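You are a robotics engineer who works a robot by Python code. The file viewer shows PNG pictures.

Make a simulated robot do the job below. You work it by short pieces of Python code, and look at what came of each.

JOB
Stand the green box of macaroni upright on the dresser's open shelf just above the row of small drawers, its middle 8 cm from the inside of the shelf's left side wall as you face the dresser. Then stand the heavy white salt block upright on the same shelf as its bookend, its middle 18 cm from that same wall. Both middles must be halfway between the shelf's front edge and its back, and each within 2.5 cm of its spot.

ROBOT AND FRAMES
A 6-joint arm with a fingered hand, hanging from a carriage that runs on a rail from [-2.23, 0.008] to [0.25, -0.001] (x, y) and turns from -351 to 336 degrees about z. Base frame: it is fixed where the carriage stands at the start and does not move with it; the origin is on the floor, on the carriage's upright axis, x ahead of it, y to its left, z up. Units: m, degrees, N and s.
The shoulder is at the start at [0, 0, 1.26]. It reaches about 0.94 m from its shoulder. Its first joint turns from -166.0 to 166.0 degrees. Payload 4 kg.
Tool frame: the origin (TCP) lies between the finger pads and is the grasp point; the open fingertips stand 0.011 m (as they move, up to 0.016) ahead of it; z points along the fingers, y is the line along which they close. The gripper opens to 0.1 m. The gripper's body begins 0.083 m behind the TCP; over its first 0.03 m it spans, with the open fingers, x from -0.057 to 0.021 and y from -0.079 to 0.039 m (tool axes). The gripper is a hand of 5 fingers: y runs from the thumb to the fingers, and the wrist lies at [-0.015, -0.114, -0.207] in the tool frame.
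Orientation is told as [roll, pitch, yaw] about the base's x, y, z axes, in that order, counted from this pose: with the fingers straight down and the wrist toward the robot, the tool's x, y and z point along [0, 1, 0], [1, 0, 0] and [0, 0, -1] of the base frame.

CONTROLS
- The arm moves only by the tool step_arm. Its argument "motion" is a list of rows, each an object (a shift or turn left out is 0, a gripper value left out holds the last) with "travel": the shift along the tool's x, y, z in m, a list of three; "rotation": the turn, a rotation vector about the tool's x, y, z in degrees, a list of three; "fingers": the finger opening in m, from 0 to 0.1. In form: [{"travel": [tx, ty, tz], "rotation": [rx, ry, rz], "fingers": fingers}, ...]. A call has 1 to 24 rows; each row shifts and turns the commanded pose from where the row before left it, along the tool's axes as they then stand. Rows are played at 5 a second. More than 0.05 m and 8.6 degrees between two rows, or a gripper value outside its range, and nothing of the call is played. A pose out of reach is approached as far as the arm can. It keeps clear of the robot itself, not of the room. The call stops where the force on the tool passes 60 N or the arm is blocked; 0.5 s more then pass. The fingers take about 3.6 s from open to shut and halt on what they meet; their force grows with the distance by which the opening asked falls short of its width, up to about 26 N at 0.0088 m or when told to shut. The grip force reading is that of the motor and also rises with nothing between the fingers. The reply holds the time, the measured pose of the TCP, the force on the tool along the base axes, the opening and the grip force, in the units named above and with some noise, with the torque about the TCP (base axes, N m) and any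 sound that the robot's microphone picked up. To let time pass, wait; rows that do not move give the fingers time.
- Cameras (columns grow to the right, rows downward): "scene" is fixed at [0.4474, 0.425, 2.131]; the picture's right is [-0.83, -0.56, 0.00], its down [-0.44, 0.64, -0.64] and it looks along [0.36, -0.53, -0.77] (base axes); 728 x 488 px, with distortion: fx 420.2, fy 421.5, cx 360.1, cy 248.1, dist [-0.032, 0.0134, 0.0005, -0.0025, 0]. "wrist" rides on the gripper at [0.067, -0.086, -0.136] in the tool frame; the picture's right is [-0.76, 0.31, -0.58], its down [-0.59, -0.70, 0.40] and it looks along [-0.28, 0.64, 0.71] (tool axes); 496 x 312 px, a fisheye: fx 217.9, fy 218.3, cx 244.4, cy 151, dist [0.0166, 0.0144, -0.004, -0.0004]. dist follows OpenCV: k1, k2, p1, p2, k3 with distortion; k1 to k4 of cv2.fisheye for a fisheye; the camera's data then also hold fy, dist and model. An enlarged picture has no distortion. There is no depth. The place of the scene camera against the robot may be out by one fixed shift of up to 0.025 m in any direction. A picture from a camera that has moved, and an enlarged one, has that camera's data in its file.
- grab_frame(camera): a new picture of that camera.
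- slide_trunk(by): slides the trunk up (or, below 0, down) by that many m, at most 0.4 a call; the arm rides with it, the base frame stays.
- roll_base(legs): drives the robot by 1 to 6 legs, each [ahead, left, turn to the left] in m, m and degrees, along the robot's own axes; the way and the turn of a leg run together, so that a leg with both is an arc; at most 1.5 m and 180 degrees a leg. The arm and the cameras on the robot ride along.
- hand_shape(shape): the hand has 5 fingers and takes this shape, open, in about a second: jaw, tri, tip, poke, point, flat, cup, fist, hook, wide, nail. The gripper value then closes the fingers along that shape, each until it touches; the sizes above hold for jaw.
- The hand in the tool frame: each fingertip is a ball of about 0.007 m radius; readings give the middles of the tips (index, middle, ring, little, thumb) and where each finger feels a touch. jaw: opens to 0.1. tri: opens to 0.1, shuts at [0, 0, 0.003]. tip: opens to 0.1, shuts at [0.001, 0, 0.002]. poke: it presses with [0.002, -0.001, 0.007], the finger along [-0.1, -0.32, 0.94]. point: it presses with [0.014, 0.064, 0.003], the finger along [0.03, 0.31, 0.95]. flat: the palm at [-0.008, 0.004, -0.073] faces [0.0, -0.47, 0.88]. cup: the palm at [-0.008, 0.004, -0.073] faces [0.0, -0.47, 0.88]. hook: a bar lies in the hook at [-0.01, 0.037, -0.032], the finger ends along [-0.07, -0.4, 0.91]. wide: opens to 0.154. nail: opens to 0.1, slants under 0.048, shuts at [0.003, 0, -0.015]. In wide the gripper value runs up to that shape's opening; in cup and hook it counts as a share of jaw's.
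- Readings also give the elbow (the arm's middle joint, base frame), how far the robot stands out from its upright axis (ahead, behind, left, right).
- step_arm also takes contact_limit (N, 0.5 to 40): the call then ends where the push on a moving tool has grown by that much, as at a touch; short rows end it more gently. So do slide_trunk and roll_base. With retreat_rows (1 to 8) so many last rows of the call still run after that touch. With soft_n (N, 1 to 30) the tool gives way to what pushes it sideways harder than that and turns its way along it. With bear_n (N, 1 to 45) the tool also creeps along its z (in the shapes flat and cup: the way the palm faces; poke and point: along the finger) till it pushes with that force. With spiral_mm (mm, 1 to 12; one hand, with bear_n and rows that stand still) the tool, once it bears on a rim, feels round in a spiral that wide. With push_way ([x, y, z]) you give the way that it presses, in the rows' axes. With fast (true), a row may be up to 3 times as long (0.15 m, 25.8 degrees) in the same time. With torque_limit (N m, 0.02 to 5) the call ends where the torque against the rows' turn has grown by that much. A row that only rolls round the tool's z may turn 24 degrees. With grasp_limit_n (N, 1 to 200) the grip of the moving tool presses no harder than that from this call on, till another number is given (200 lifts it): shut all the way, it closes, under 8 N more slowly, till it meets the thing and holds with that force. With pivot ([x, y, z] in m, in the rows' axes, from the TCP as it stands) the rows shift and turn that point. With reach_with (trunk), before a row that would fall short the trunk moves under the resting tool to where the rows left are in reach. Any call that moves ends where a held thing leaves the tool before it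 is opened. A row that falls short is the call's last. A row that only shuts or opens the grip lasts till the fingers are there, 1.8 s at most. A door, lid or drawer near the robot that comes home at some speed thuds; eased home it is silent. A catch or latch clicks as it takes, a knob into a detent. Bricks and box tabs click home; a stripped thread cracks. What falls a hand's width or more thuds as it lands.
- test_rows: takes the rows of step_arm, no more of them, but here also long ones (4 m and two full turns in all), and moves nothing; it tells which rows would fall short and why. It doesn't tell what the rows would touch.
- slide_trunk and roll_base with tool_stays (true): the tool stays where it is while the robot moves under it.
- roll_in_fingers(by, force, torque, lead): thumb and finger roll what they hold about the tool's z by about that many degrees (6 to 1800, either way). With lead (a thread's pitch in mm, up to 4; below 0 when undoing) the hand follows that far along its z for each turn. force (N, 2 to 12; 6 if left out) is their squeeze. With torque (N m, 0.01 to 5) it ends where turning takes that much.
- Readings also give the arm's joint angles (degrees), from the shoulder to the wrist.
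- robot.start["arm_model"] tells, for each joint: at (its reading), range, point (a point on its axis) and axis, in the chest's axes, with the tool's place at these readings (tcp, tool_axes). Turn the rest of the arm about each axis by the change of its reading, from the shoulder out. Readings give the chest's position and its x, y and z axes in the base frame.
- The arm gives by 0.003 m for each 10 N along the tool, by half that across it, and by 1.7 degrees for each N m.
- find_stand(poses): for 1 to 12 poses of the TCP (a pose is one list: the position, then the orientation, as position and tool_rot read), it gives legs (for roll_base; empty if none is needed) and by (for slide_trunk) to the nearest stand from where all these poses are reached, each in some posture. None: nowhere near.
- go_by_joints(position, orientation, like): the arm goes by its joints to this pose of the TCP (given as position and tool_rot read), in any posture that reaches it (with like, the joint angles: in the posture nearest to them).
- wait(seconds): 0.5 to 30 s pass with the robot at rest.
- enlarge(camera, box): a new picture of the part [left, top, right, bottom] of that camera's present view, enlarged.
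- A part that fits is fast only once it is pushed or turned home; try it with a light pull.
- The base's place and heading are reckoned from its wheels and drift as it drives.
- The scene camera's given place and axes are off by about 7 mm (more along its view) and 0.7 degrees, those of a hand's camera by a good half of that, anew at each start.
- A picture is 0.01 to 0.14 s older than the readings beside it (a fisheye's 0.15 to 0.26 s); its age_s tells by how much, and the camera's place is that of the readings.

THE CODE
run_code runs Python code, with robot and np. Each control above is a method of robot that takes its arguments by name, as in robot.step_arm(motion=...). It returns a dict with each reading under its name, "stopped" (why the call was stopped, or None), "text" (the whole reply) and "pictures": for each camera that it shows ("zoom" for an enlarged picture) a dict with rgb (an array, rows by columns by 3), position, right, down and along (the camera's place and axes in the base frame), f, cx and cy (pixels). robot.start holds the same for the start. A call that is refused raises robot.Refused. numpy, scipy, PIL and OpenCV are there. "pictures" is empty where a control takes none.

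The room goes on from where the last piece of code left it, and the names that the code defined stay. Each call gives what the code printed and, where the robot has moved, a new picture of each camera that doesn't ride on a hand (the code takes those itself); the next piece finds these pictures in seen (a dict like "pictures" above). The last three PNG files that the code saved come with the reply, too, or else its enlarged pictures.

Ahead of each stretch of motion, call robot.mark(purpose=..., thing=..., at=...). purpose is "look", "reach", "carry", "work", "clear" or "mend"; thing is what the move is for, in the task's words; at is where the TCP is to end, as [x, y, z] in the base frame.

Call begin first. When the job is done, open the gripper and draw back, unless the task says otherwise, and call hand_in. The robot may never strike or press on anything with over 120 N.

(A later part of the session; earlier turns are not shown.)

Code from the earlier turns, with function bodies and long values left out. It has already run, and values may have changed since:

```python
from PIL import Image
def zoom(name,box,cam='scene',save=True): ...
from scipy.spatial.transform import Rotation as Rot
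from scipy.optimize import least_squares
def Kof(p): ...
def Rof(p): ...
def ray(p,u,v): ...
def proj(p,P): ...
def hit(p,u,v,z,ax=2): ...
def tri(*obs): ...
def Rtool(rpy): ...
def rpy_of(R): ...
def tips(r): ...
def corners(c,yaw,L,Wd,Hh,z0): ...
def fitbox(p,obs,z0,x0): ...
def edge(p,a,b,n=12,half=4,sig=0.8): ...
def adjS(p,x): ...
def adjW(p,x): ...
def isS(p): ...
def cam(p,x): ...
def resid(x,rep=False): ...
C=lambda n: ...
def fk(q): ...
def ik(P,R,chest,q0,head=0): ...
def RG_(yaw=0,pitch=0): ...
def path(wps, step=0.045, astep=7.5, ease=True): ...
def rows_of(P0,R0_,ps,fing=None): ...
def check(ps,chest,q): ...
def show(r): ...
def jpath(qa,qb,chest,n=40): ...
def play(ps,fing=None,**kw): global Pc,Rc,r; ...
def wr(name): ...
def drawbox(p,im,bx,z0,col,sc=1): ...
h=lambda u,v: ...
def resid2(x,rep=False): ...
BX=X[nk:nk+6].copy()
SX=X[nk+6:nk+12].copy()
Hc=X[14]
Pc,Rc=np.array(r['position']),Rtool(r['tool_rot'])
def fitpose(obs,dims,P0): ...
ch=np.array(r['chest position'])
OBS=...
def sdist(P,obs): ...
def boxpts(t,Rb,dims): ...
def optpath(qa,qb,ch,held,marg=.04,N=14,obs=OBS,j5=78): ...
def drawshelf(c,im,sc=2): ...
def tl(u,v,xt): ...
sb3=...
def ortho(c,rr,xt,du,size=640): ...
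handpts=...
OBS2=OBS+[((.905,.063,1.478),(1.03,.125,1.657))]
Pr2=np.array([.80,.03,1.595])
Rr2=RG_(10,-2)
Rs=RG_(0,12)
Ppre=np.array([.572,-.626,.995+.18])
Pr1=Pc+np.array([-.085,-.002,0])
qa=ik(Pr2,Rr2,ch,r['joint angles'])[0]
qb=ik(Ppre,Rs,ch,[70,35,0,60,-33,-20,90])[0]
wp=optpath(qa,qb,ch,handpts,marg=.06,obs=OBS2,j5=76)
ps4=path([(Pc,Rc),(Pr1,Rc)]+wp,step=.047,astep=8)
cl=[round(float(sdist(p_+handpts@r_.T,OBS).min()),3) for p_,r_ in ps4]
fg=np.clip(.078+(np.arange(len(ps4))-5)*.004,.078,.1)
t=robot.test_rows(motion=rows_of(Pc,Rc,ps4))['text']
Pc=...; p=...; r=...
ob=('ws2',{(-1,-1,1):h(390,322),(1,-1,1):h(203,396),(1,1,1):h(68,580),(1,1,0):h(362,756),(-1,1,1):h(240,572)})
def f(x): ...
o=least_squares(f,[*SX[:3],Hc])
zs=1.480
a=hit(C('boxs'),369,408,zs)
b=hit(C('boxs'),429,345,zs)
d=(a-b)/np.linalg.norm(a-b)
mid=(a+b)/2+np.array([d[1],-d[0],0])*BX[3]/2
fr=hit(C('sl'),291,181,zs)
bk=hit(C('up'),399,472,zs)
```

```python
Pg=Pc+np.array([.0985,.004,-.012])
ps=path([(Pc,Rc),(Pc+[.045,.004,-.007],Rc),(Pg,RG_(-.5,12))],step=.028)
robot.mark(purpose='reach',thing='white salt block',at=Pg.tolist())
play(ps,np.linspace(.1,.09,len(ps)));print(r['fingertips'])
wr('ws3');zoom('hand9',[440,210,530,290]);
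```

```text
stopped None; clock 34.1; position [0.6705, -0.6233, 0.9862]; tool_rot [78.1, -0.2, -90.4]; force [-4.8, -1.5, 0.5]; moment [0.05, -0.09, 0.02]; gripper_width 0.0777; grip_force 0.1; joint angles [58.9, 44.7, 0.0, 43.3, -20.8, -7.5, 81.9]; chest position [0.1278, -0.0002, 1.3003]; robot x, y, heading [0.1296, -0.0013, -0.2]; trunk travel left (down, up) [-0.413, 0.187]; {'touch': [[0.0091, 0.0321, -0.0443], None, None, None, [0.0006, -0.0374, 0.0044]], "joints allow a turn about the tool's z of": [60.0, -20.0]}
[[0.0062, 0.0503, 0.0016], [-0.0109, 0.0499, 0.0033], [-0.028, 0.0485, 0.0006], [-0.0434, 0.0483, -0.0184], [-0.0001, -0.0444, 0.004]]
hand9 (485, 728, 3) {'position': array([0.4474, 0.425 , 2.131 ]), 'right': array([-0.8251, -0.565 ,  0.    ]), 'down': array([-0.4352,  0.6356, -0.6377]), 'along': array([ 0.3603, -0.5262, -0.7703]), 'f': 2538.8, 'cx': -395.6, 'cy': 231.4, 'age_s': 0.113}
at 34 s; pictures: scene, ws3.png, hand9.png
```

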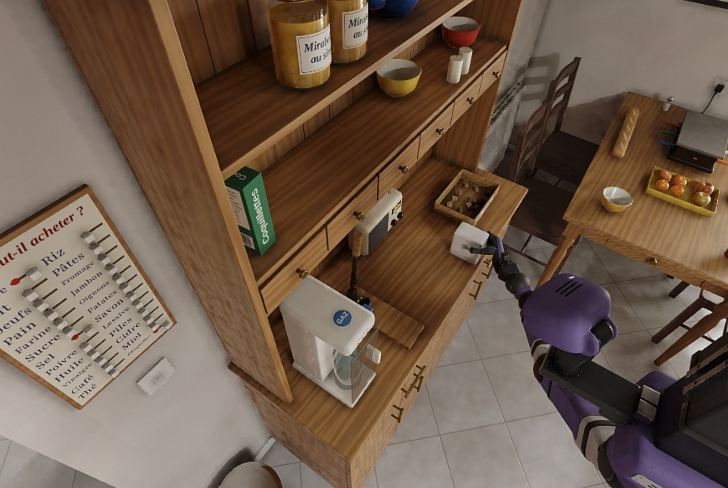

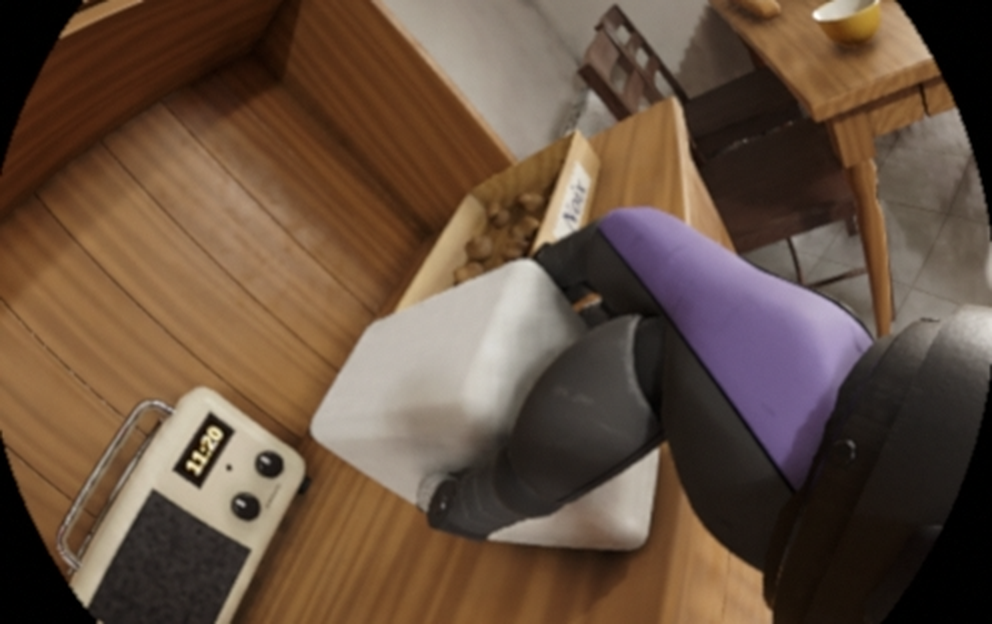

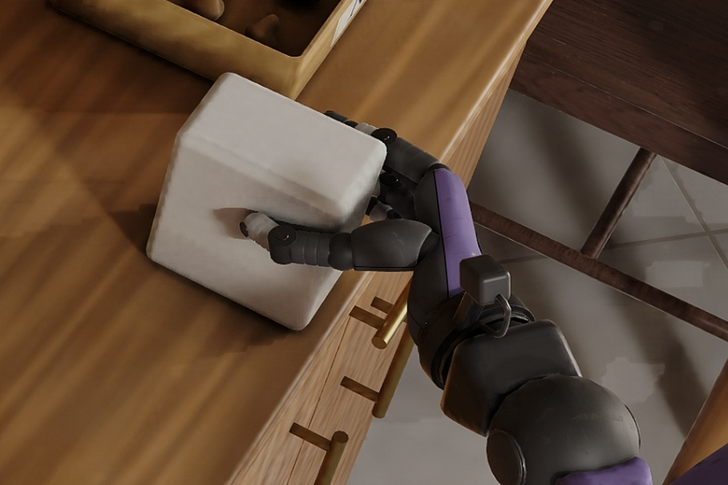

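```python
def fit_up(n,o_,z0,dims=SX[3:],x0=None):
    def f(x):
        Cn=corners(x[:2],x[2],*dims,z0);return np.concatenate([proj(C(n),Cn[k])[0]-uv for k,uv in o_.items()])
    o=least_squares(f,SX[:3] if x0 is None else x0);return o.x,o.fun.round(1)
print(fit_up('salt',sb3,Hc))
print(fit_up('hand9',{(1,-1,1):(225,68),(-1,-1,1):(389,141),(-1,1,1):(343,203),(1,1,1):(176,133),(1,1,0):(143,257),(-1,1,0):(305,335)},Hc))
x_,e=fit_up('ws3',{(-1,-1,1):h(530,253),(1,-1,1):h(369,323),(1,1,1):h(306,434),(-1,1,0):h(648,553)},.899);print(x_,e)
Rt=Rtool(r['tool_rot']);Cn=corners(x_[:2],x_[2],*SX[3:],.899)
for k,v in Cn.items(): print(k,Rt.T@(v-r['position']))
p=zoom('ws4',[140,110,350,290],'wrist',save=False);im=Image.fromarray(p['rgb']).resize((992,992),Image.LANCZOS);drawbox(C('ws4'),im,np.r_[x_,SX[3:]],.899,'blue',2);im.save('ws4.png')
```

```text
(array([ 0.6804, -0.628 , -0.5418]), array([-1.7, -1.2, -0.2, -0.9,  4.1,  4.9,  1.1, -1.5, -1.4,  0.1, -0.5, -2.1, -1.6,  0.2]))
(array([ 0.681 , -0.6296,  0.9346]), array([-1.9, -1.3,  0.2, -0.9,  2.5,  6. ,  0.7, -0.9,  1.1, -0.4, -2.6, -2.9]))
[ 0.6866 -0.6237  0.2122] [ 2.1  2.3  0.1  2.2  0.3 -1.  -1.  -1.9]
(-1, -1, 0) [-0.0932  0.033  -0.0186]
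(-1, -1, 1) [ 0.0214  0.0334 -0.0428]
(-1, 1, 0) [-0.0931 -0.0319 -0.0193]
(-1, 1, 1) [ 0.0215 -0.0315 -0.0435]
(1, -1, 0) [-0.0709  0.0318  0.0868]
(1, -1, 1) [0.0437 0.0322 0.0627]
(1, 1, 0) [-0.0709 -0.0331  0.0861]
(1, 1, 1) [ 0.0437 -0.0327  0.0619]
ws4 (496, 496, 3) {'position': array([ 0.5515, -0.5381,  1.0799]), 'right': array([-0.7246, -0.3021, -0.6195]), 'down': array([ 0.2746,  0.698 , -0.6614]), 'along': array([ 0.6322, -0.6493, -0.4228]), 'f': 409.7, 'cx': 246.2, 'cy': 125.8, 'age_s': 0.242}
at 34 s; pictures: ws4.png
```

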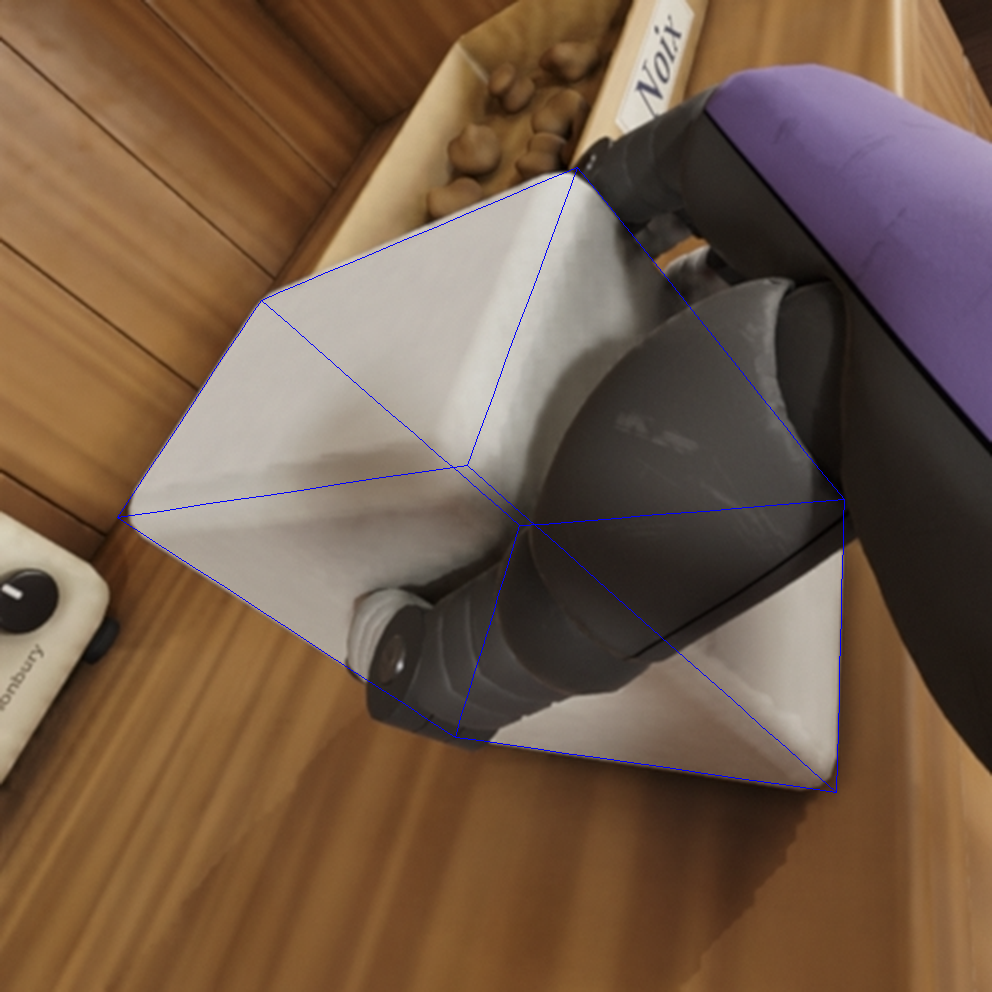

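```python
play([(Pc,Rc)]*3,0.0,grasp_limit_n=200);print(r['fingertips']);r_g2=r
p=zoom('ws5',[140,110,350,290],'wrist',save=False);im=Image.fromarray(p['rgb']).resize((992,992),Image.LANCZOS);drawbox(C('ws5'),im,np.r_[x_,SX[3:]],.899,'blue',2);im.save('ws5.png')
zoom('hand9',[440,210,530,290]);
```

```text
stopped None; clock 36.2; position [0.6711, -0.6255, 0.986]; tool_rot [78.3, -0.1, -90.6]; force [-2.8, -4.4, 0.2]; moment [0.09, -0.09, 0.0]; gripper_width 0.0655; grip_force 26.4; joint angles [59.0, 45.0, 0.0, 42.8, -20.8, -7.3, 82.0]; chest position [0.128, -0.0006, 1.3003]; robot x, y, heading [0.1297, -0.0013, -0.1]; trunk travel left (down, up) [-0.413, 0.187]; {'mean force': [-2.94, -3.85, -0.19], 'touch': [[0.0091, 0.0309, -0.0434], [-0.0108, 0.0309, 0.004], None, None, [0.0, -0.0385, 0.0041]], "joints allow a turn about the tool's z of": [60.0, -20.0]}
[[0.006, 0.0444, 0.0033], [-0.0115, 0.0355, 0.0039], [-0.0276, 0.0392, 0.0], [-0.043, 0.0496, -0.0174], [-0.0001, -0.0444, 0.004]]
ws5 (496, 496, 3) {'position': array([ 0.5521, -0.5405,  1.0793]), 'right': array([-0.724 , -0.2988, -0.6218]), 'down': array([ 0.2772,  0.6994, -0.6589]), 'along': array([ 0.6316, -0.6494, -0.4235]), 'f': 409.7, 'cx': 246.2, 'cy': 125.8, 'age_s': 0.244}
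hand9 (485, 728, 3) {'position': array([0.4474, 0.425 , 2.131 ]), 'right': array([-0.8251, -0.565 ,  0.    ]), 'down': array([-0.4352,  0.6356, -0.6377]), 'along': array([ 0.3603, -0.5262, -0.7703]), 'f': 2538.8, 'cx': -395.6, 'cy': 231.4, 'age_s': 0.115}
at 36 s; pictures: scene, ws5.png, hand9.png
```

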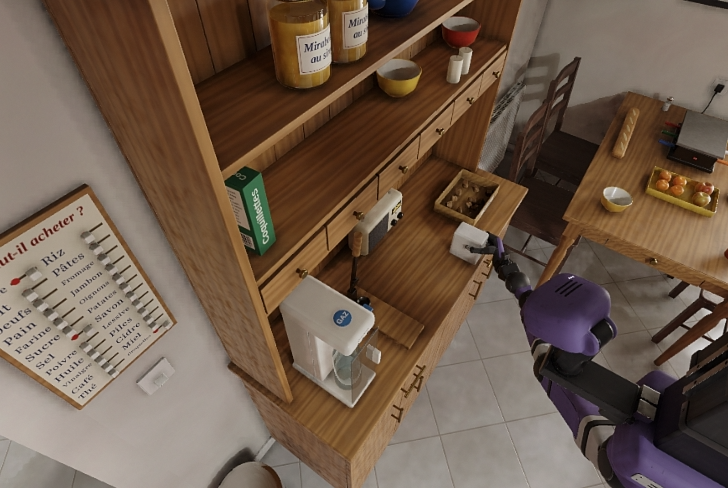

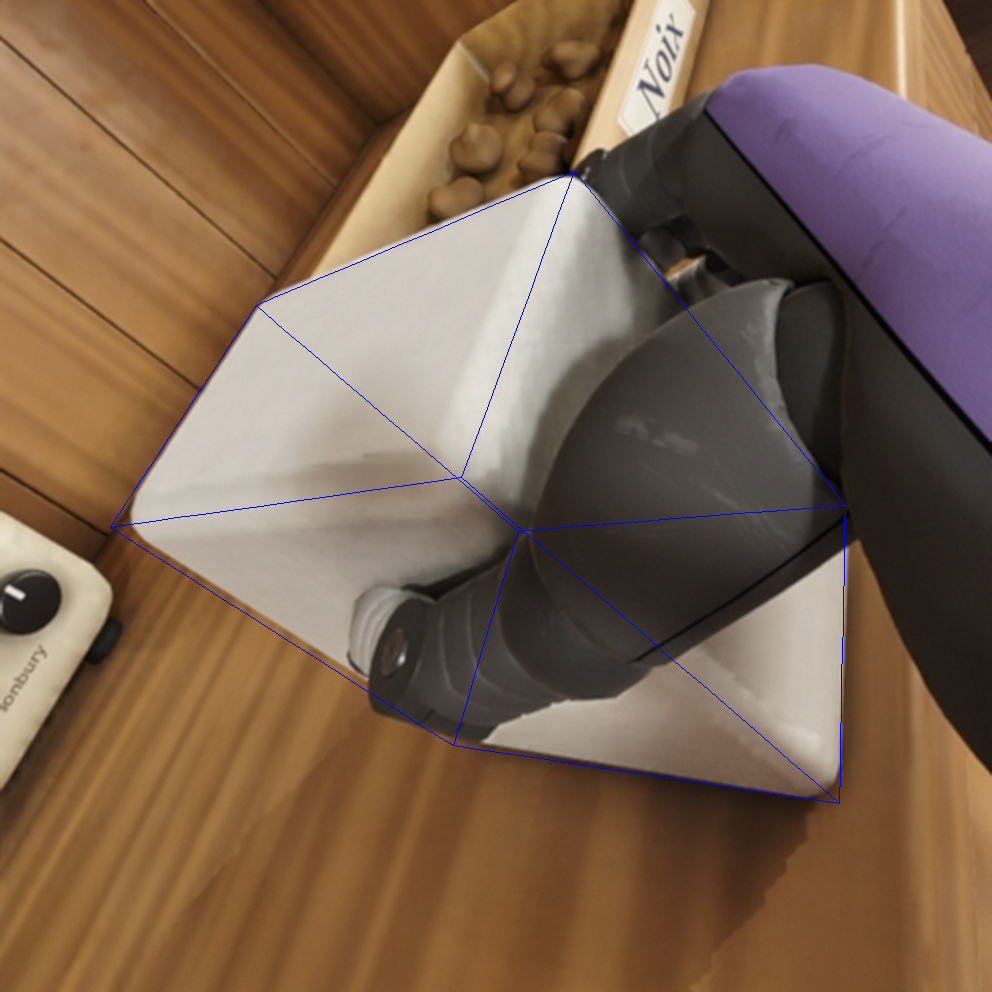

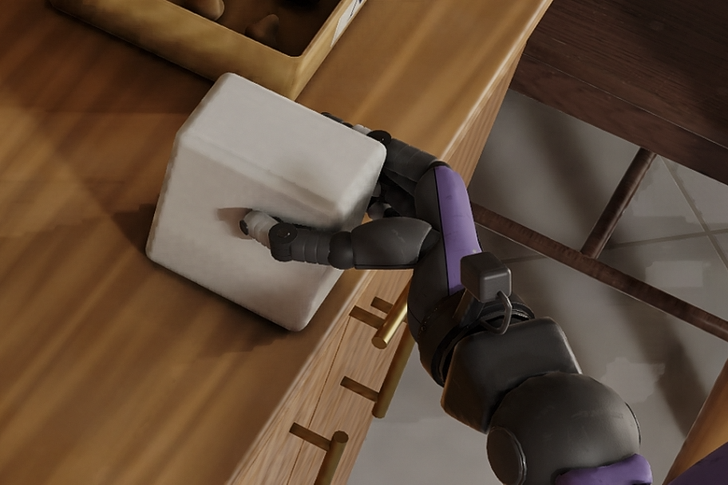

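```python
robot.mark(purpose='carry',thing='white salt block',at=[.96,-.008,1.565])
play([(Pc+[0,0,dz],Rc) for dz in(.003,.008,.014,.02)]);print(r['fingertips'])
p=zoom('ws6',[140,110,350,290],'wrist',save=False);im=Image.fromarray(p['rgb']).resize((992,992),Image.LANCZOS);im.save('ws6.png')
zoom('hand10',[440,210,530,290]);
```

```text
stopped None; clock 38.3; position [0.6728, -0.6239, 1.0055]; tool_rot [77.9, 0.0, -90.3]; force [0.3, -0.1, -16.8]; moment [0.05, -0.01, 0.03]; gripper_width 0.065; grip_force 26.2; joint angles [58.7, 44.8, 0.0, 47.0, -21.0, -11.2, 83.3]; chest position [0.1292, 0.0005, 1.3004]; robot x, y, heading [0.1297, -0.0013, -0.1]; trunk travel left (down, up) [-0.413, 0.187]; {'touch': [[0.008, 0.03, -0.0426], [-0.0119, 0.0329, 0.0039], None, None, [-0.0045, -0.0384, 0.0034]], "joints allow a turn about the tool's z of": [60.0, -20.0]}
[[0.0039, 0.0434, 0.0037], [-0.0118, 0.0351, 0.004], [-0.0276, 0.0392, 0.0], [-0.0429, 0.0518, -0.0199], [-0.004, -0.0432, 0.0039]]
ws6 (496, 496, 3) {'position': array([ 0.5557, -0.537 ,  1.0996]), 'right': array([-0.7243, -0.3026, -0.6196]), 'down': array([ 0.2718,  0.7005, -0.6599]), 'along': array([ 0.6337, -0.6464, -0.425 ]), 'f': 409.7, 'cx': 246.2, 'cy': 125.8, 'age_s': 0.237}
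hand10 (485, 728, 3) {'position': array([0.4474, 0.425 , 2.131 ]), 'right': array([-0.8251, -0.565 ,  0.    ]), 'down': array([-0.4352,  0.6356, -0.6377]), 'along': array([ 0.3603, -0.5262, -0.7703]), 'f': 2538.8, 'cx': -395.6, 'cy': 231.4, 'age_s': 0.108}
at 38 s; pictures: scene, ws6.png, hand10.png
```

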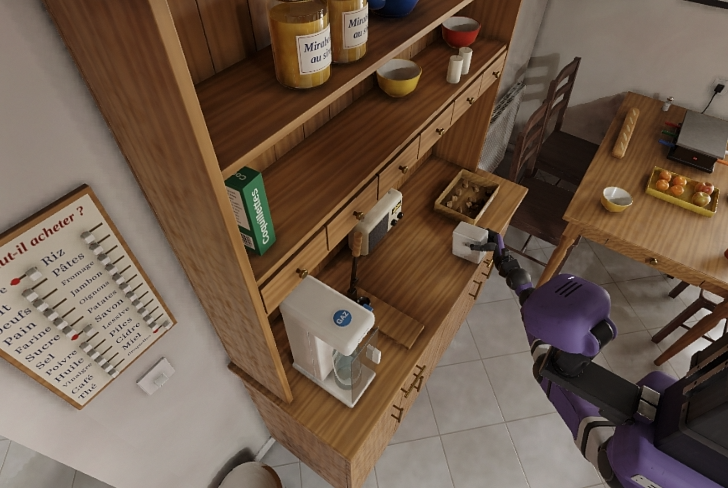

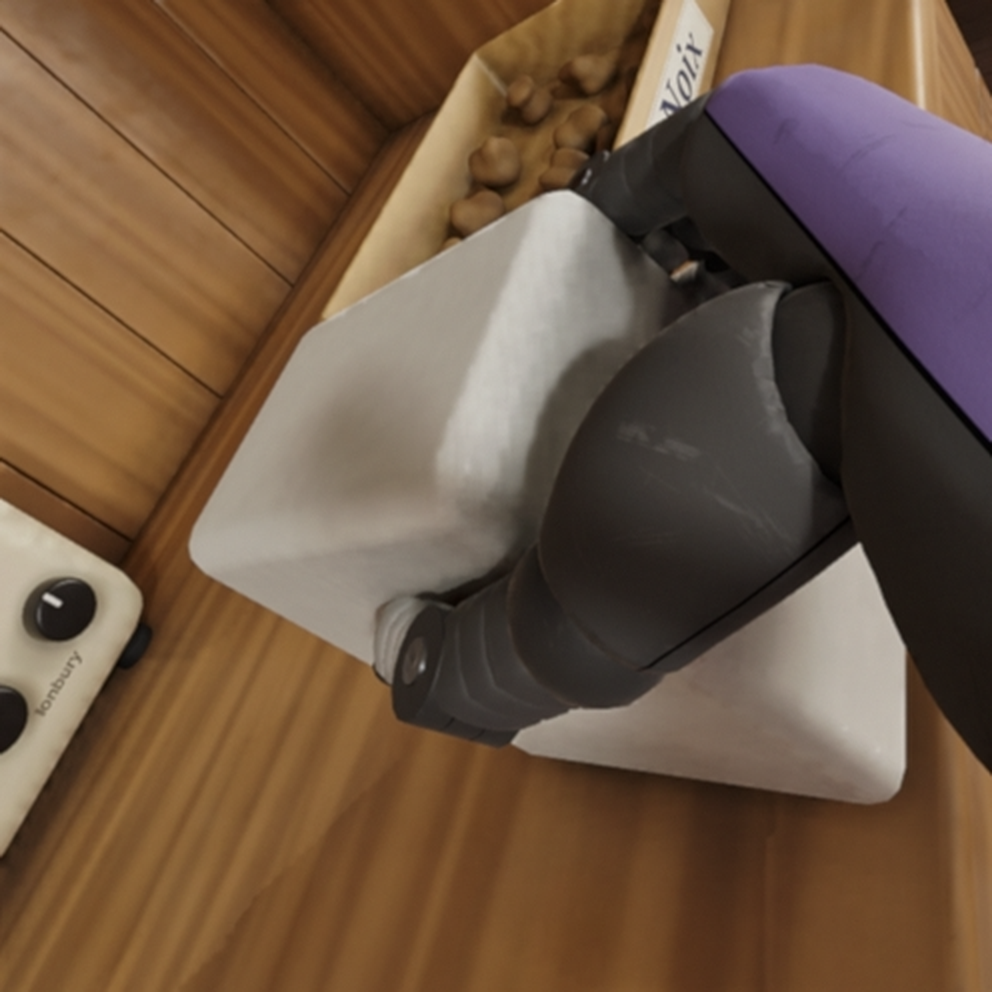

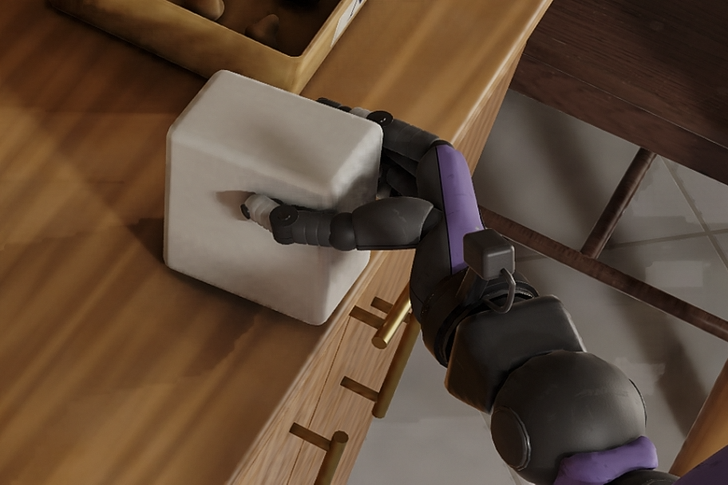

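```python
SD=SX[3:].copy()
ob_s=('hand10',{(1,-1,1):(220,66),(-1,-1,1):(385,124),(-1,1,1):(337,188),(1,1,1):(166,127),(1,1,0):(162,266),(-1,1,0):(322,329)})
ob_w=('ws6',{(-1,-1,1):h(566,180),(1,-1,1):h(305,332),(1,1,1):h(178,558),(-1,1,0):h(905,810)})
def rep(obs,rr,dims=SD):
    Pb,Rb,e=fitpose(obs,dims,rr['position']);Rt=Rtool(rr['tool_rot'])
    cs=np.array([Pb+Rb@(np.array([i/2,j/2,-.5])*dims) for i in(-1,1) for j in(-1,1)])
    print(Pb,Rot.from_matrix(Rb).as_euler('xyz',degrees=True).round(1),round(e,1),'low z',cs[:,2],'in tool',Rt.T@(Pb-rr['position']),'thumb on block',Rb.T@(tips(rr)[4]-Pb))
    return Pb,Rb
for obs in([ob_s],[ob_w],[ob_s,ob_w]): Pb,Rb=rep(obs,r)
rep([('ws5',{(-1,-1,1):h(575,166),(1,-1,1):h(260,301),(1,1,1):h(120,520),(-1,1,0):h(838,798)})],r_g2);
```

```text
[ 0.6766 -0.6263  0.9683] [ 0.9  9.7 -2.2] 0.1 low z [0.9192 0.9201 0.901  0.902 ] in tool [-0.0356  0.0024  0.0115] thumb on block [-0.0077  0.046   0.031 ]
[ 0.6845 -0.6219  0.9688] [-1.7  8.6 -2.3] 0.8 low z [0.9199 0.918  0.9038 0.902 ] in tool [-0.0334 -0.002   0.0191] thumb on block [-0.0148  0.04    0.0313]
[ 0.6841 -0.6219  0.9691] [-1.8  8.5 -2.4] 1.1 low z [0.9202 0.9182 0.9042 0.9022] in tool [-0.0332 -0.0021  0.0187] thumb on block [-0.0144  0.0398  0.0311]
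[ 0.6867 -0.6254  0.9573] [ 0.   0.5 -0.5] 0.5 low z [0.8991 0.8992 0.8982 0.8983] in tool [-0.025  -0.0003  0.0211] thumb on block [-0.0119  0.0442  0.0276]
at 38 s; pictures: none, as the robot has not moved
```

```python
ps=path([(Pc,Rc),(Pc+[0,0,.022],RG_(-.5,0))],step=.007,astep=3);print(len(ps))
play(ps);print(r['fingertips'])
p=zoom('ws7',[140,110,350,290],'wrist',save=False);im=Image.fromarray(p['rgb']).resize((992,992),Image.LANCZOS);im.save('ws7.png')
zoom('hand11',[440,205,530,285]);
```

```text
6
stopped None; clock 39.9; position [0.6728, -0.625, 1.0279]; tool_rot [89.7, 0.1, -90.4]; force [0.1, -0.2, -17.5]; moment [-0.06, -0.02, 0.03]; gripper_width 0.0652; grip_force 25.9; joint angles [59.0, 45.5, 0.0, 41.9, -21.8, 2.1, 89.0]; chest position [0.129, 0.0006, 1.3004]; robot x, y, heading [0.1297, -0.0013, -0.1]; trunk travel left (down, up) [-0.413, 0.187]; {'touch': [[0.0078, 0.0302, -0.0374], [-0.0123, 0.0328, 0.0035], [-0.0276, 0.0327, 0.0005], [-0.0473, 0.0291, -0.0543], [-0.0057, -0.0375, 0.0028]], "joints allow a turn about the tool's z of": [60.0, -10.0]}
[[0.0053, 0.0397, 0.0028], [-0.0127, 0.0367, 0.0043], [-0.0277, 0.0386, 0.0008], [-0.0422, 0.0542, -0.0209], [-0.0062, -0.0427, 0.0037]]
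ws7 (496, 496, 3) {'position': array([ 0.5373, -0.5372,  1.0932]), 'right': array([-0.5826, -0.3021, -0.7545]), 'down': array([ 0.3998,  0.7018, -0.5897]), 'along': array([ 0.7076, -0.6452, -0.288 ]), 'f': 409.7, 'cx': 246.2, 'cy': 125.8, 'age_s': 0.229}
hand11 (485, 728, 3) {'position': array([0.4474, 0.425 , 2.131 ]), 'right': array([-0.8251, -0.565 ,  0.    ]), 'down': array([-0.4352,  0.6356, -0.6377]), 'along': array([ 0.3603, -0.5262, -0.7703]), 'f': 2536.2, 'cx': -394.8, 'cy': 261.6, 'age_s': 0.1}
at 40 s; pictures: scene, ws7.png, hand11.png
```

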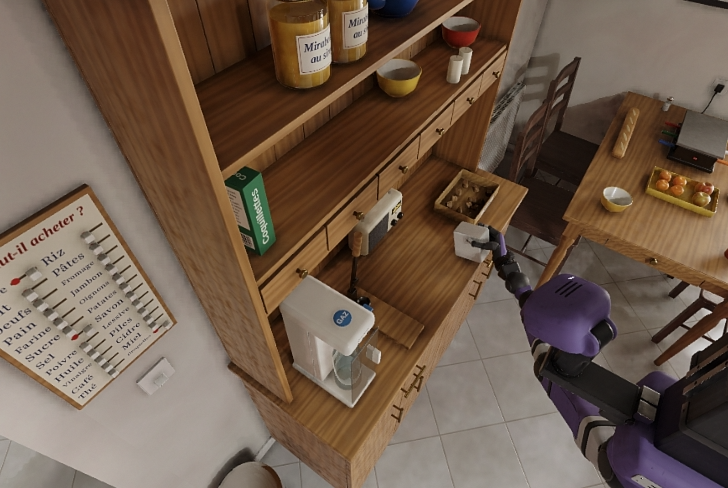

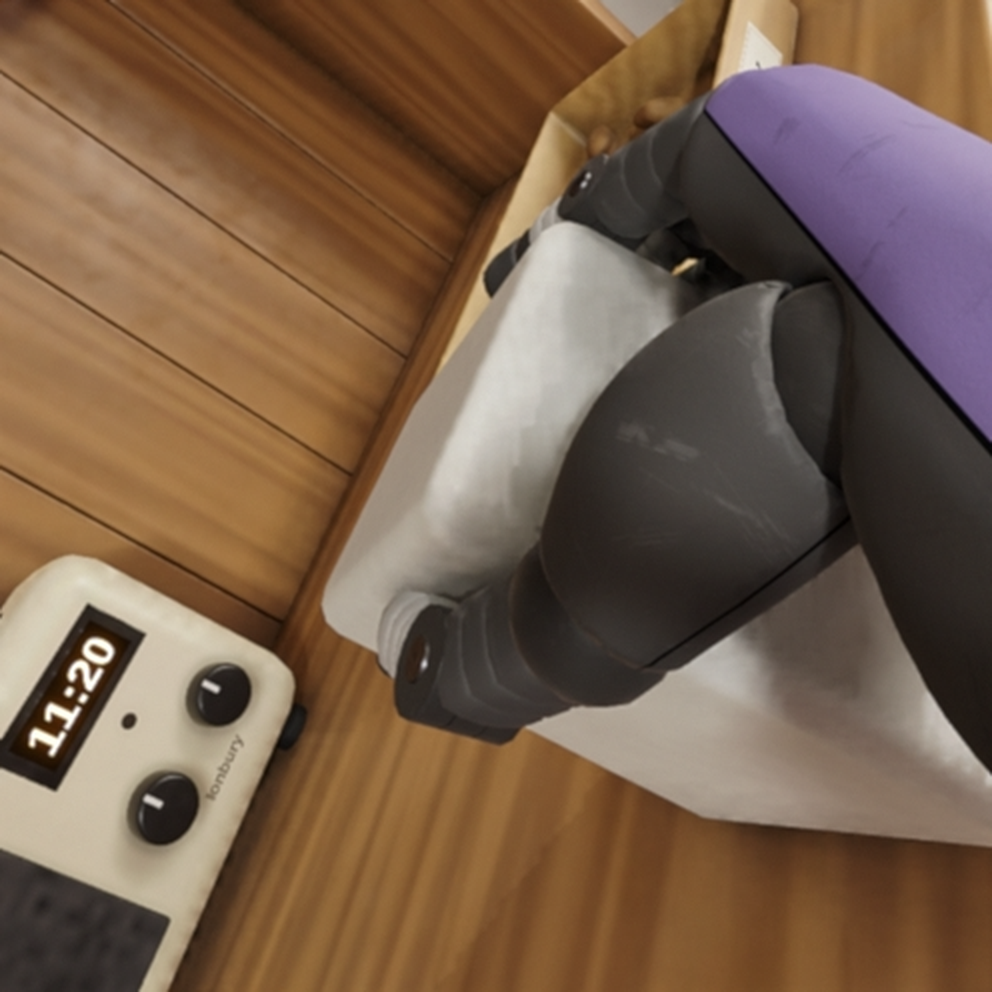

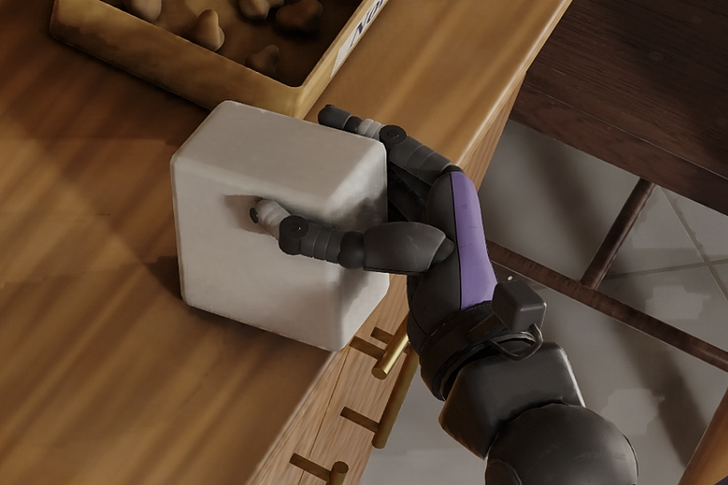

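```python
ob_s=('hand11',{(1,-1,1):(224,97),(-1,-1,1):(388,144),(-1,1,1):(337,207),(1,1,1):(169,158),(1,1,0):(181,304),(-1,1,0):(341,355)})
ob_w=('ws7',{(-1,-1,1):h(557,215),(1,1,1):h(315,620),(1,1,0):h(700,818)})
for obs in([ob_s],[ob_s,ob_w]): Pb,Rb=rep(obs,r)
print(r['text'])
```

```text
[ 0.6706 -0.6272  0.9728] [ 0.7 15.6 -3.3] 0.1 low z [0.9306 0.9313 0.9016 0.9023] in tool [-0.0551  0.0023 -0.0019] thumb on block [-0.0098  0.0457  0.0475]
[ 0.6773 -0.6211  0.9716] [ 0.3 16.  -4.1] 1.2 low z [0.93   0.9303 0.9004 0.9007] in tool [-0.0563 -0.0039  0.0048] thumb on block [-0.017   0.0389  0.0471]
clock: 39.9
position: [0.6728, -0.625, 1.0279]
tool_rot: [89.7, 0.1, -90.4]
force: [0.1, -0.2, -17.5]
moment: [-0.06, -0.02, 0.03]
gripper_width: 0.0652
grip_force: 25.9
shape: jaw
fingertips: [[0.0053, 0.0397, 0.0028], [-0.0127, 0.0367, 0.0043], [-0.0277, 0.0386, 0.0008], [-0.0422, 0.0542, -0.0209], [-0.0062, -0.0427, 0.0037]]
touch: [[0.0078, 0.0302, -0.0374], [-0.0123, 0.0328, 0.0035], [-0.0276, 0.0327, 0.0005], [-0.0473, 0.0291, -0.0543], [-0.0057, -0.0375, 0.0028]]
joint angles: [59.0, 45.5, 0.0, 41.9, -21.8, 2.1, 89.0]
elbow: [0.2771, -0.2523, 1.0678]
joints allow a turn about the tool's z of: [60.0, -10.0]
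trunk travel left (down, up): [-0.413, 0.187]
robot x, y, heading: [0.1297, -0.0013, -0.1]
stands out: [0.56, 0.098, 0.101, 0.689]
chest position: [0.129, 0.0006, 1.3004]
chest axes: [[1.0, -0.0023, -0.0011], [0.0023, 1.0, 0.0012], [0.001, -0.0012, 1.0]]
at 40 s; pictures: none, as the robot has not moved
```

```python
ch=np.array(r['chest position'])
edge_=np.array([.711,-.624,.8995]);ax=Rot.from_euler('z',-4,degrees=True).apply([0,1,0])
ps=[]
for t in(.12,.35,.62,.85,1):
    ps.append((edge_+Rot.from_rotvec(-np.radians(16)*t*ax).apply(Pc-edge_)-[0,0,.0055*t],RG_(-.5,-10*t)))
check(ps,ch,r['joint angles'])
nxt=[(np.array([.632,-.621,.991]),RG_(-2.5,-10))]
for zc in(1.30,1.28,1.26,1.24): check(nxt,[ch[0],ch[1],zc],r['joint angles'])
print(robot.test_rows(motion=rows_of(Pc,Rc,ps+nxt))['text'])
```

```text
[ 0.666 -0.622  1.023] [ 60.  44.  43. -22.   4.  89.] 0.0 elb [ 0.27 -0.25  1.06] w [ 0.46 -0.51  1.  ]
[ 0.658 -0.621  1.019] [ 60.  44.  41. -23.   8.  90.] 0.0 elb [ 0.27 -0.25  1.06] w [ 0.45 -0.51  0.99]
[ 0.65  -0.621  1.013] [ 61.  44.  39. -24.  12.  91.] 0.0 elb [ 0.27 -0.25  1.06] w [ 0.45 -0.5   0.98]
[ 0.642 -0.62   1.007] [ 61.  44.  35. -25.  17.  91.] 0.0 elb [ 0.26 -0.25  1.06] w [ 0.44 -0.5   0.96]
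[ 0.638 -0.62   1.003] [ 62.  44.  33. -25.  20.  90.] 0.0 elb [ 0.26 -0.25  1.06] w [ 0.44 -0.5   0.95]
[ 0.632 -0.621  0.991] [ 61.  43.  32. -23.  21.  90.] 0.0 elb [ 0.26 -0.25  1.06] w [ 0.44 -0.5   0.94]
[ 0.632 -0.621  0.991] [ 61.  41.  41. -22.  16.  93.] 0.0 elb [ 0.26 -0.24  1.02] w [ 0.44 -0.5   0.94]
[ 0.632 -0.621  0.991] [ 61.  40.  47. -21.  11.  95.] 0.0 elb [ 0.26 -0.23  1.  ] w [ 0.44 -0.5   0.94]
[ 0.632 -0.621  0.991] [ 61.  39.  52. -21.   7.  96.] 0.0 elb [ 0.26 -0.23  0.97] w [ 0.44 -0.5   0.94]
every row is in reach
fingertips at the last pose, as now bent (base frame): [[0.636, -0.663, 0.999], [0.639, -0.66, 0.982], [0.638, -0.662, 0.965], [0.619, -0.676, 0.947], [0.641, -0.581, 0.987]]
at 40 s; pictures: scene
```

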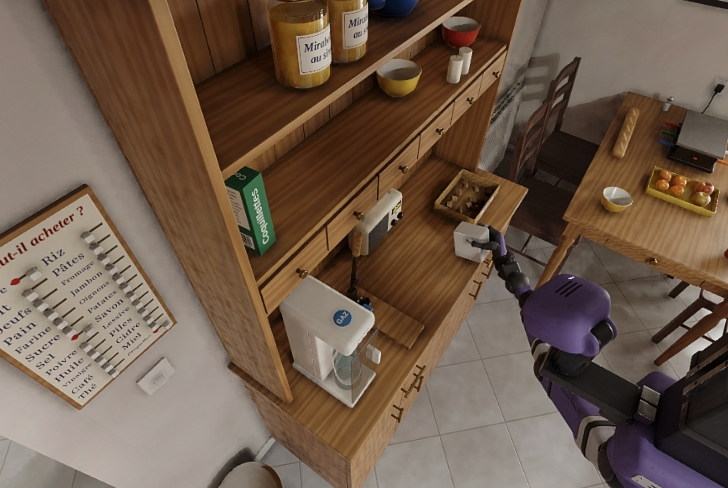

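```python
robot.mark(purpose='mend',thing='white salt block',at=ps[-1][0].tolist())
play(ps);print(r['fingertips'])
p=zoom('ws8',[140,110,380,300],'wrist',save=False);im=Image.fromarray(p['rgb']).resize((992,992),Image.LANCZOS);im.save('ws8.png')
zoom('hand12',[440,210,530,290]);
```

```text
stopped None; clock 41.5; position [0.6403, -0.6224, 1.0093]; tool_rot [100.5, -0.5, -90.5]; force [-0.6, -0.8, -8.5]; moment [-0.38, -0.26, 0.0]; gripper_width 0.0652; grip_force 26.4; joint angles [61.5, 45.3, 0.0, 31.7, -25.2, 20.6, 90.3]; chest position [0.1294, 0.0001, 1.3005]; robot x, y, heading [0.1296, -0.0013, -0.1]; trunk travel left (down, up) [-0.413, 0.187]; {'touch': [[0.0082, 0.0301, -0.04], [-0.0107, 0.0337, 0.0037], None, None, [-0.0033, -0.0372, 0.003]], "joints allow a turn about the tool's z of": [70.0, 0.0]}
[[0.0037, 0.0397, 0.0027], [-0.0116, 0.0373, 0.0037], [-0.0277, 0.0386, 0.0008], [-0.0429, 0.0525, -0.0199], [-0.0029, -0.0419, 0.0039]]
ws8 (496, 496, 3) {'position': array([ 0.495 , -0.5334,  1.0484]), 'right': array([-0.4313, -0.3132, -0.8462]), 'down': array([ 0.5053,  0.6931, -0.5141]), 'along': array([ 0.7474, -0.6493, -0.1407]), 'f': 336.5, 'cx': 207.2, 'cy': 126.1, 'age_s': 0.247}
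hand12 (485, 728, 3) {'position': array([0.4474, 0.425 , 2.131 ]), 'right': array([-0.8251, -0.565 ,  0.    ]), 'down': array([-0.4352,  0.6356, -0.6377]), 'along': array([ 0.3603, -0.5262, -0.7703]), 'f': 2538.8, 'cx': -395.6, 'cy': 231.4, 'age_s': 0.118}
at 41 s; pictures: scene, ws8.png, hand12.png
```

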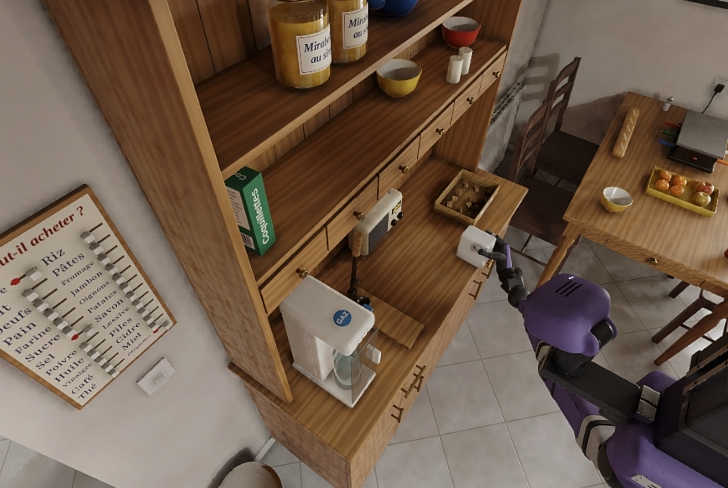

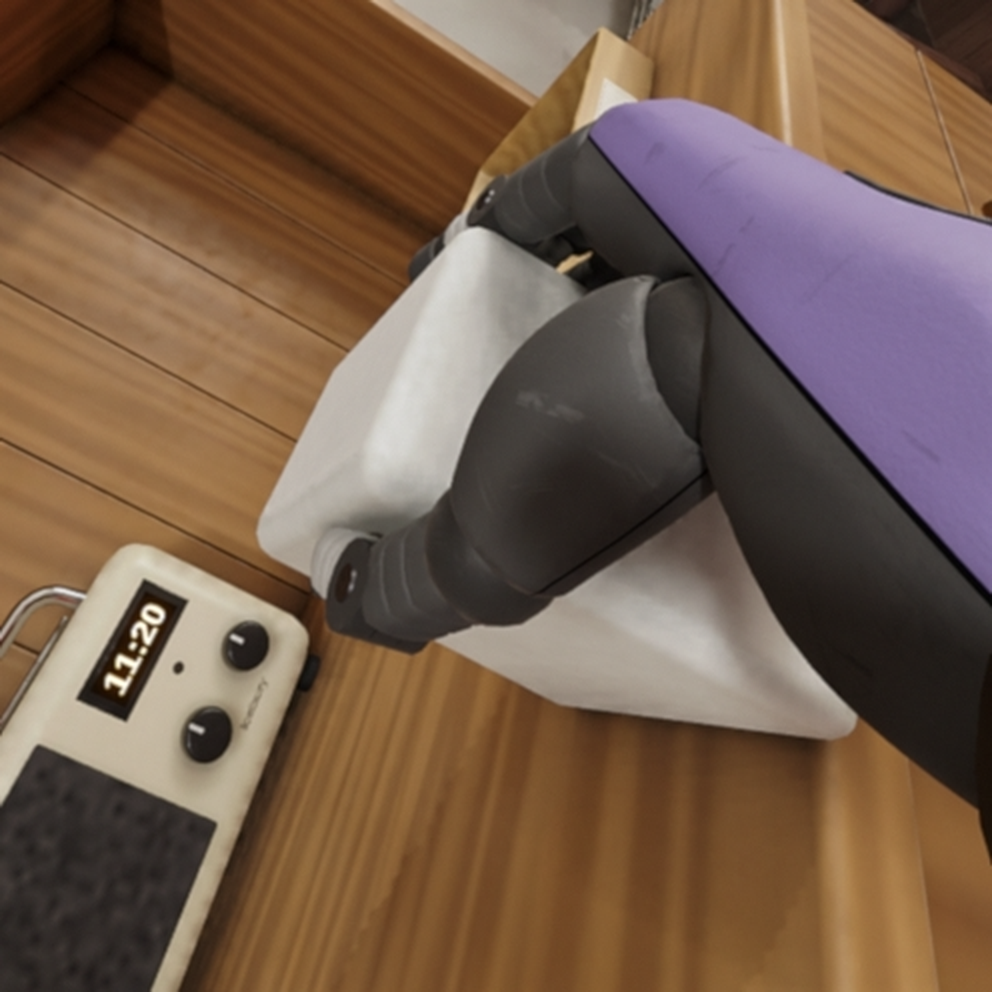

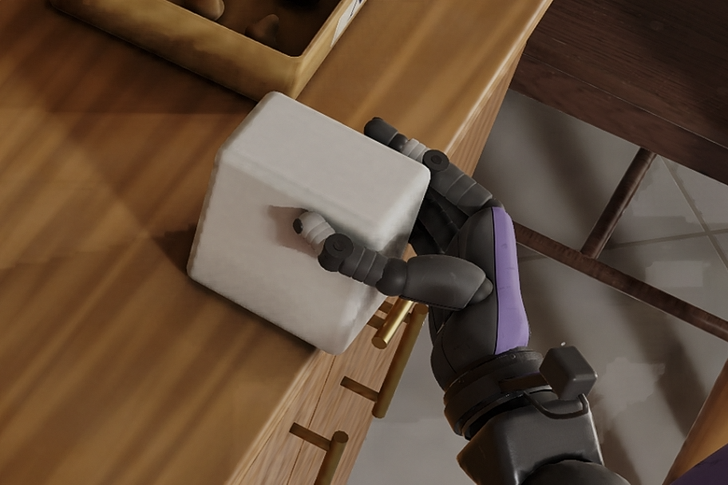

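```python
ob_s=('hand12',{(1,-1,1):(270,87),(-1,-1,1):(434,168),(-1,1,1):(385,232),(1,1,1):(217,152),(1,1,0):(184,275),(-1,1,0):(338,359)})
ob_w=('ws8',{(-1,-1,1):h(473,219),(1,-1,1):h(331,376),(1,1,1):h(250,543),(1,1,0):h(562,708),(-1,1,0):h(866,743)})
for obs in([ob_s],[ob_w],[ob_s,ob_w]): Pb,Rb=rep(obs,r)
Rt=Rtool(r['tool_rot'])
for i in(-1,1):
  for j in(-1,1):
    for k in(-1,1): print(i,j,k,Rt.T@(Pb+Rb@(np.array([i,j,k])*SD/2)-r['position']))
print(Pc,r['position'])
```

```text
[ 0.6524 -0.6282  0.958 ] [ 0.6  0.5 -2.6] 0.1 low z [0.8996 0.9002 0.8987 0.8993] in tool [-0.0527  0.0052  0.0025] thumb on block [-0.0099  0.0477  0.0482]
[ 0.6588 -0.6197  0.9589] [ 0.2  1.5 -3.3] 1.2 low z [0.9016 0.9019 0.8988 0.8991] in tool [-0.0529 -0.0033  0.009 ] thumb on block [-0.0173  0.0385  0.0473]
[ 0.6583 -0.6196  0.9592] [ 0.3  1.5 -3.3] 1.4 low z [0.9019 0.9022 0.8991 0.8994] in tool [-0.0525 -0.0034  0.0086] thumb on block [-0.0167  0.0384  0.047 ]
-1 -1 -1 [-0.0987  0.0255 -0.0579]
-1 -1 1 [ 0.0158  0.0272 -0.0336]
-1 1 -1 [-0.0985 -0.0393 -0.0546]
-1 1 1 [ 0.0161 -0.0376 -0.0303]
1 -1 -1 [-0.1211  0.0308  0.0474]
1 -1 1 [-0.0066  0.0325  0.0717]
1 1 -1 [-0.1209 -0.034   0.0507]
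1 1 1 [-0.0063 -0.0323  0.075 ]
[ 0.6376 -0.6197  1.0035] [0.6403, -0.6224, 1.0093]
at 41 s; pictures: none, as the robot has not moved
```

```python
robot.mark(purpose='mend',thing='white salt block',at=[.637,-.622,.991])
P0=Pc.copy()
play([(P0+[-.001,0,-.003],Rc),(P0+[-.001,0,-.003],Rc)],[0.0,0.097]);print(r['fingertips'])
```

```text
stopped None; clock 43.3; position [0.6409, -0.6227, 1.0043]; tool_rot [99.9, -0.2, -90.3]; force [-1.3, 1.1, 0.8]; moment [-0.13, 0.07, 0.0]; gripper_width 0.097; grip_force 4.2; joint angles [61.7, 45.3, 0.0, 31.3, -25.5, 20.1, 90.1]; chest position [0.1297, -0.0004, 1.2997]; robot x, y, heading [0.1296, -0.0013, -0.1]; trunk travel left (down, up) [-0.413, 0.187]; {'touch': [None, None, None, [-0.0465, 0.0294, -0.051], [0.0023, -0.0412, -0.0377]], "joints allow a turn about the tool's z of": [70.0, 0.0]}
[[0.0057, 0.052, 0.0014], [-0.0111, 0.0532, 0.0041], [-0.0282, 0.0539, 0.0015], [-0.0427, 0.053, -0.0217], [-0.0002, -0.0531, 0.0037]]
at 43 s; pictures: scene
```

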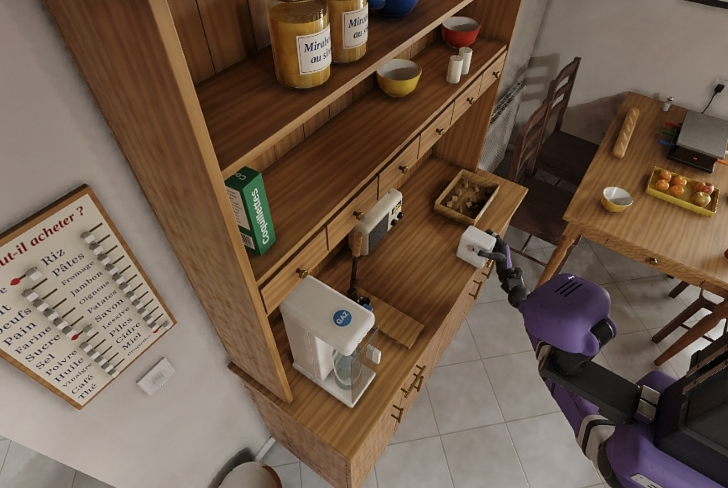

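```python
P0=Pc.copy();d=np.array([-.0012,.0007,-.014])
play([(P0+d*.5,Rc),(P0+d,Rc),(P0+d,Rc),(P0+d,Rc),(P0+d,Rc),(P0+d,Rc)],[.097,.097,.097,0,0,0]);print(r['fingertips']);r_g3=r
p=zoom('ws9',[140,110,380,300],'wrist',save=False);im=Image.fromarray(p['rgb']).resize((992,992),Image.LANCZOS);im.save('ws9.png')
zoom('hand13',[440,210,530,290]);
```

```text
stopped None; clock 45.2; position [0.6402, -0.6221, 0.9905]; tool_rot [99.7, 0.1, -90.5]; force [-1.9, 4.9, 3.2]; moment [-0.04, 0.17, -0.12]; gripper_width 0.0745; grip_force 10.1; joint angles [61.8, 48.7, 0.0, 21.8, -26.5, 25.4, 87.2]; chest position [0.1296, -0.0001, 1.2997]; robot x, y, heading [0.1296, -0.0013, -0.1]; trunk travel left (down, up) [-0.413, 0.187]; {'mean force': [-1.41, 1.76, 1.15], 'touch': [[0.0083, 0.029, -0.0408], None, None, [-0.0476, 0.0292, -0.0498], [0.002, -0.0406, -0.0377]], "joints allow a turn about the tool's z of": [60.0, 0.0]}
[[0.0058, 0.0442, 0.0033], [-0.0114, 0.0451, 0.0044], [-0.0278, 0.0439, 0.0], [-0.0427, 0.053, -0.0217], [0.0015, -0.0455, 0.0027]]
ws9 (496, 496, 3) {'position': array([ 0.4955, -0.5349,  1.0339]), 'right': array([-0.444 , -0.3033, -0.8432]), 'down': array([ 0.4983,  0.6985, -0.5136]), 'along': array([ 0.7447, -0.6482, -0.1591]), 'f': 336.5, 'cx': 207.2, 'cy': 126.1, 'age_s': 0.235}
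hand13 (485, 728, 3) {'position': array([0.4474, 0.425 , 2.131 ]), 'right': array([-0.8251, -0.565 ,  0.    ]), 'down': array([-0.4352,  0.6356, -0.6377]), 'along': array([ 0.3603, -0.5262, -0.7703]), 'f': 2538.8, 'cx': -395.6, 'cy': 231.4, 'age_s': 0.106}
at 45 s; pictures: scene, ws9.png, hand13.png
```

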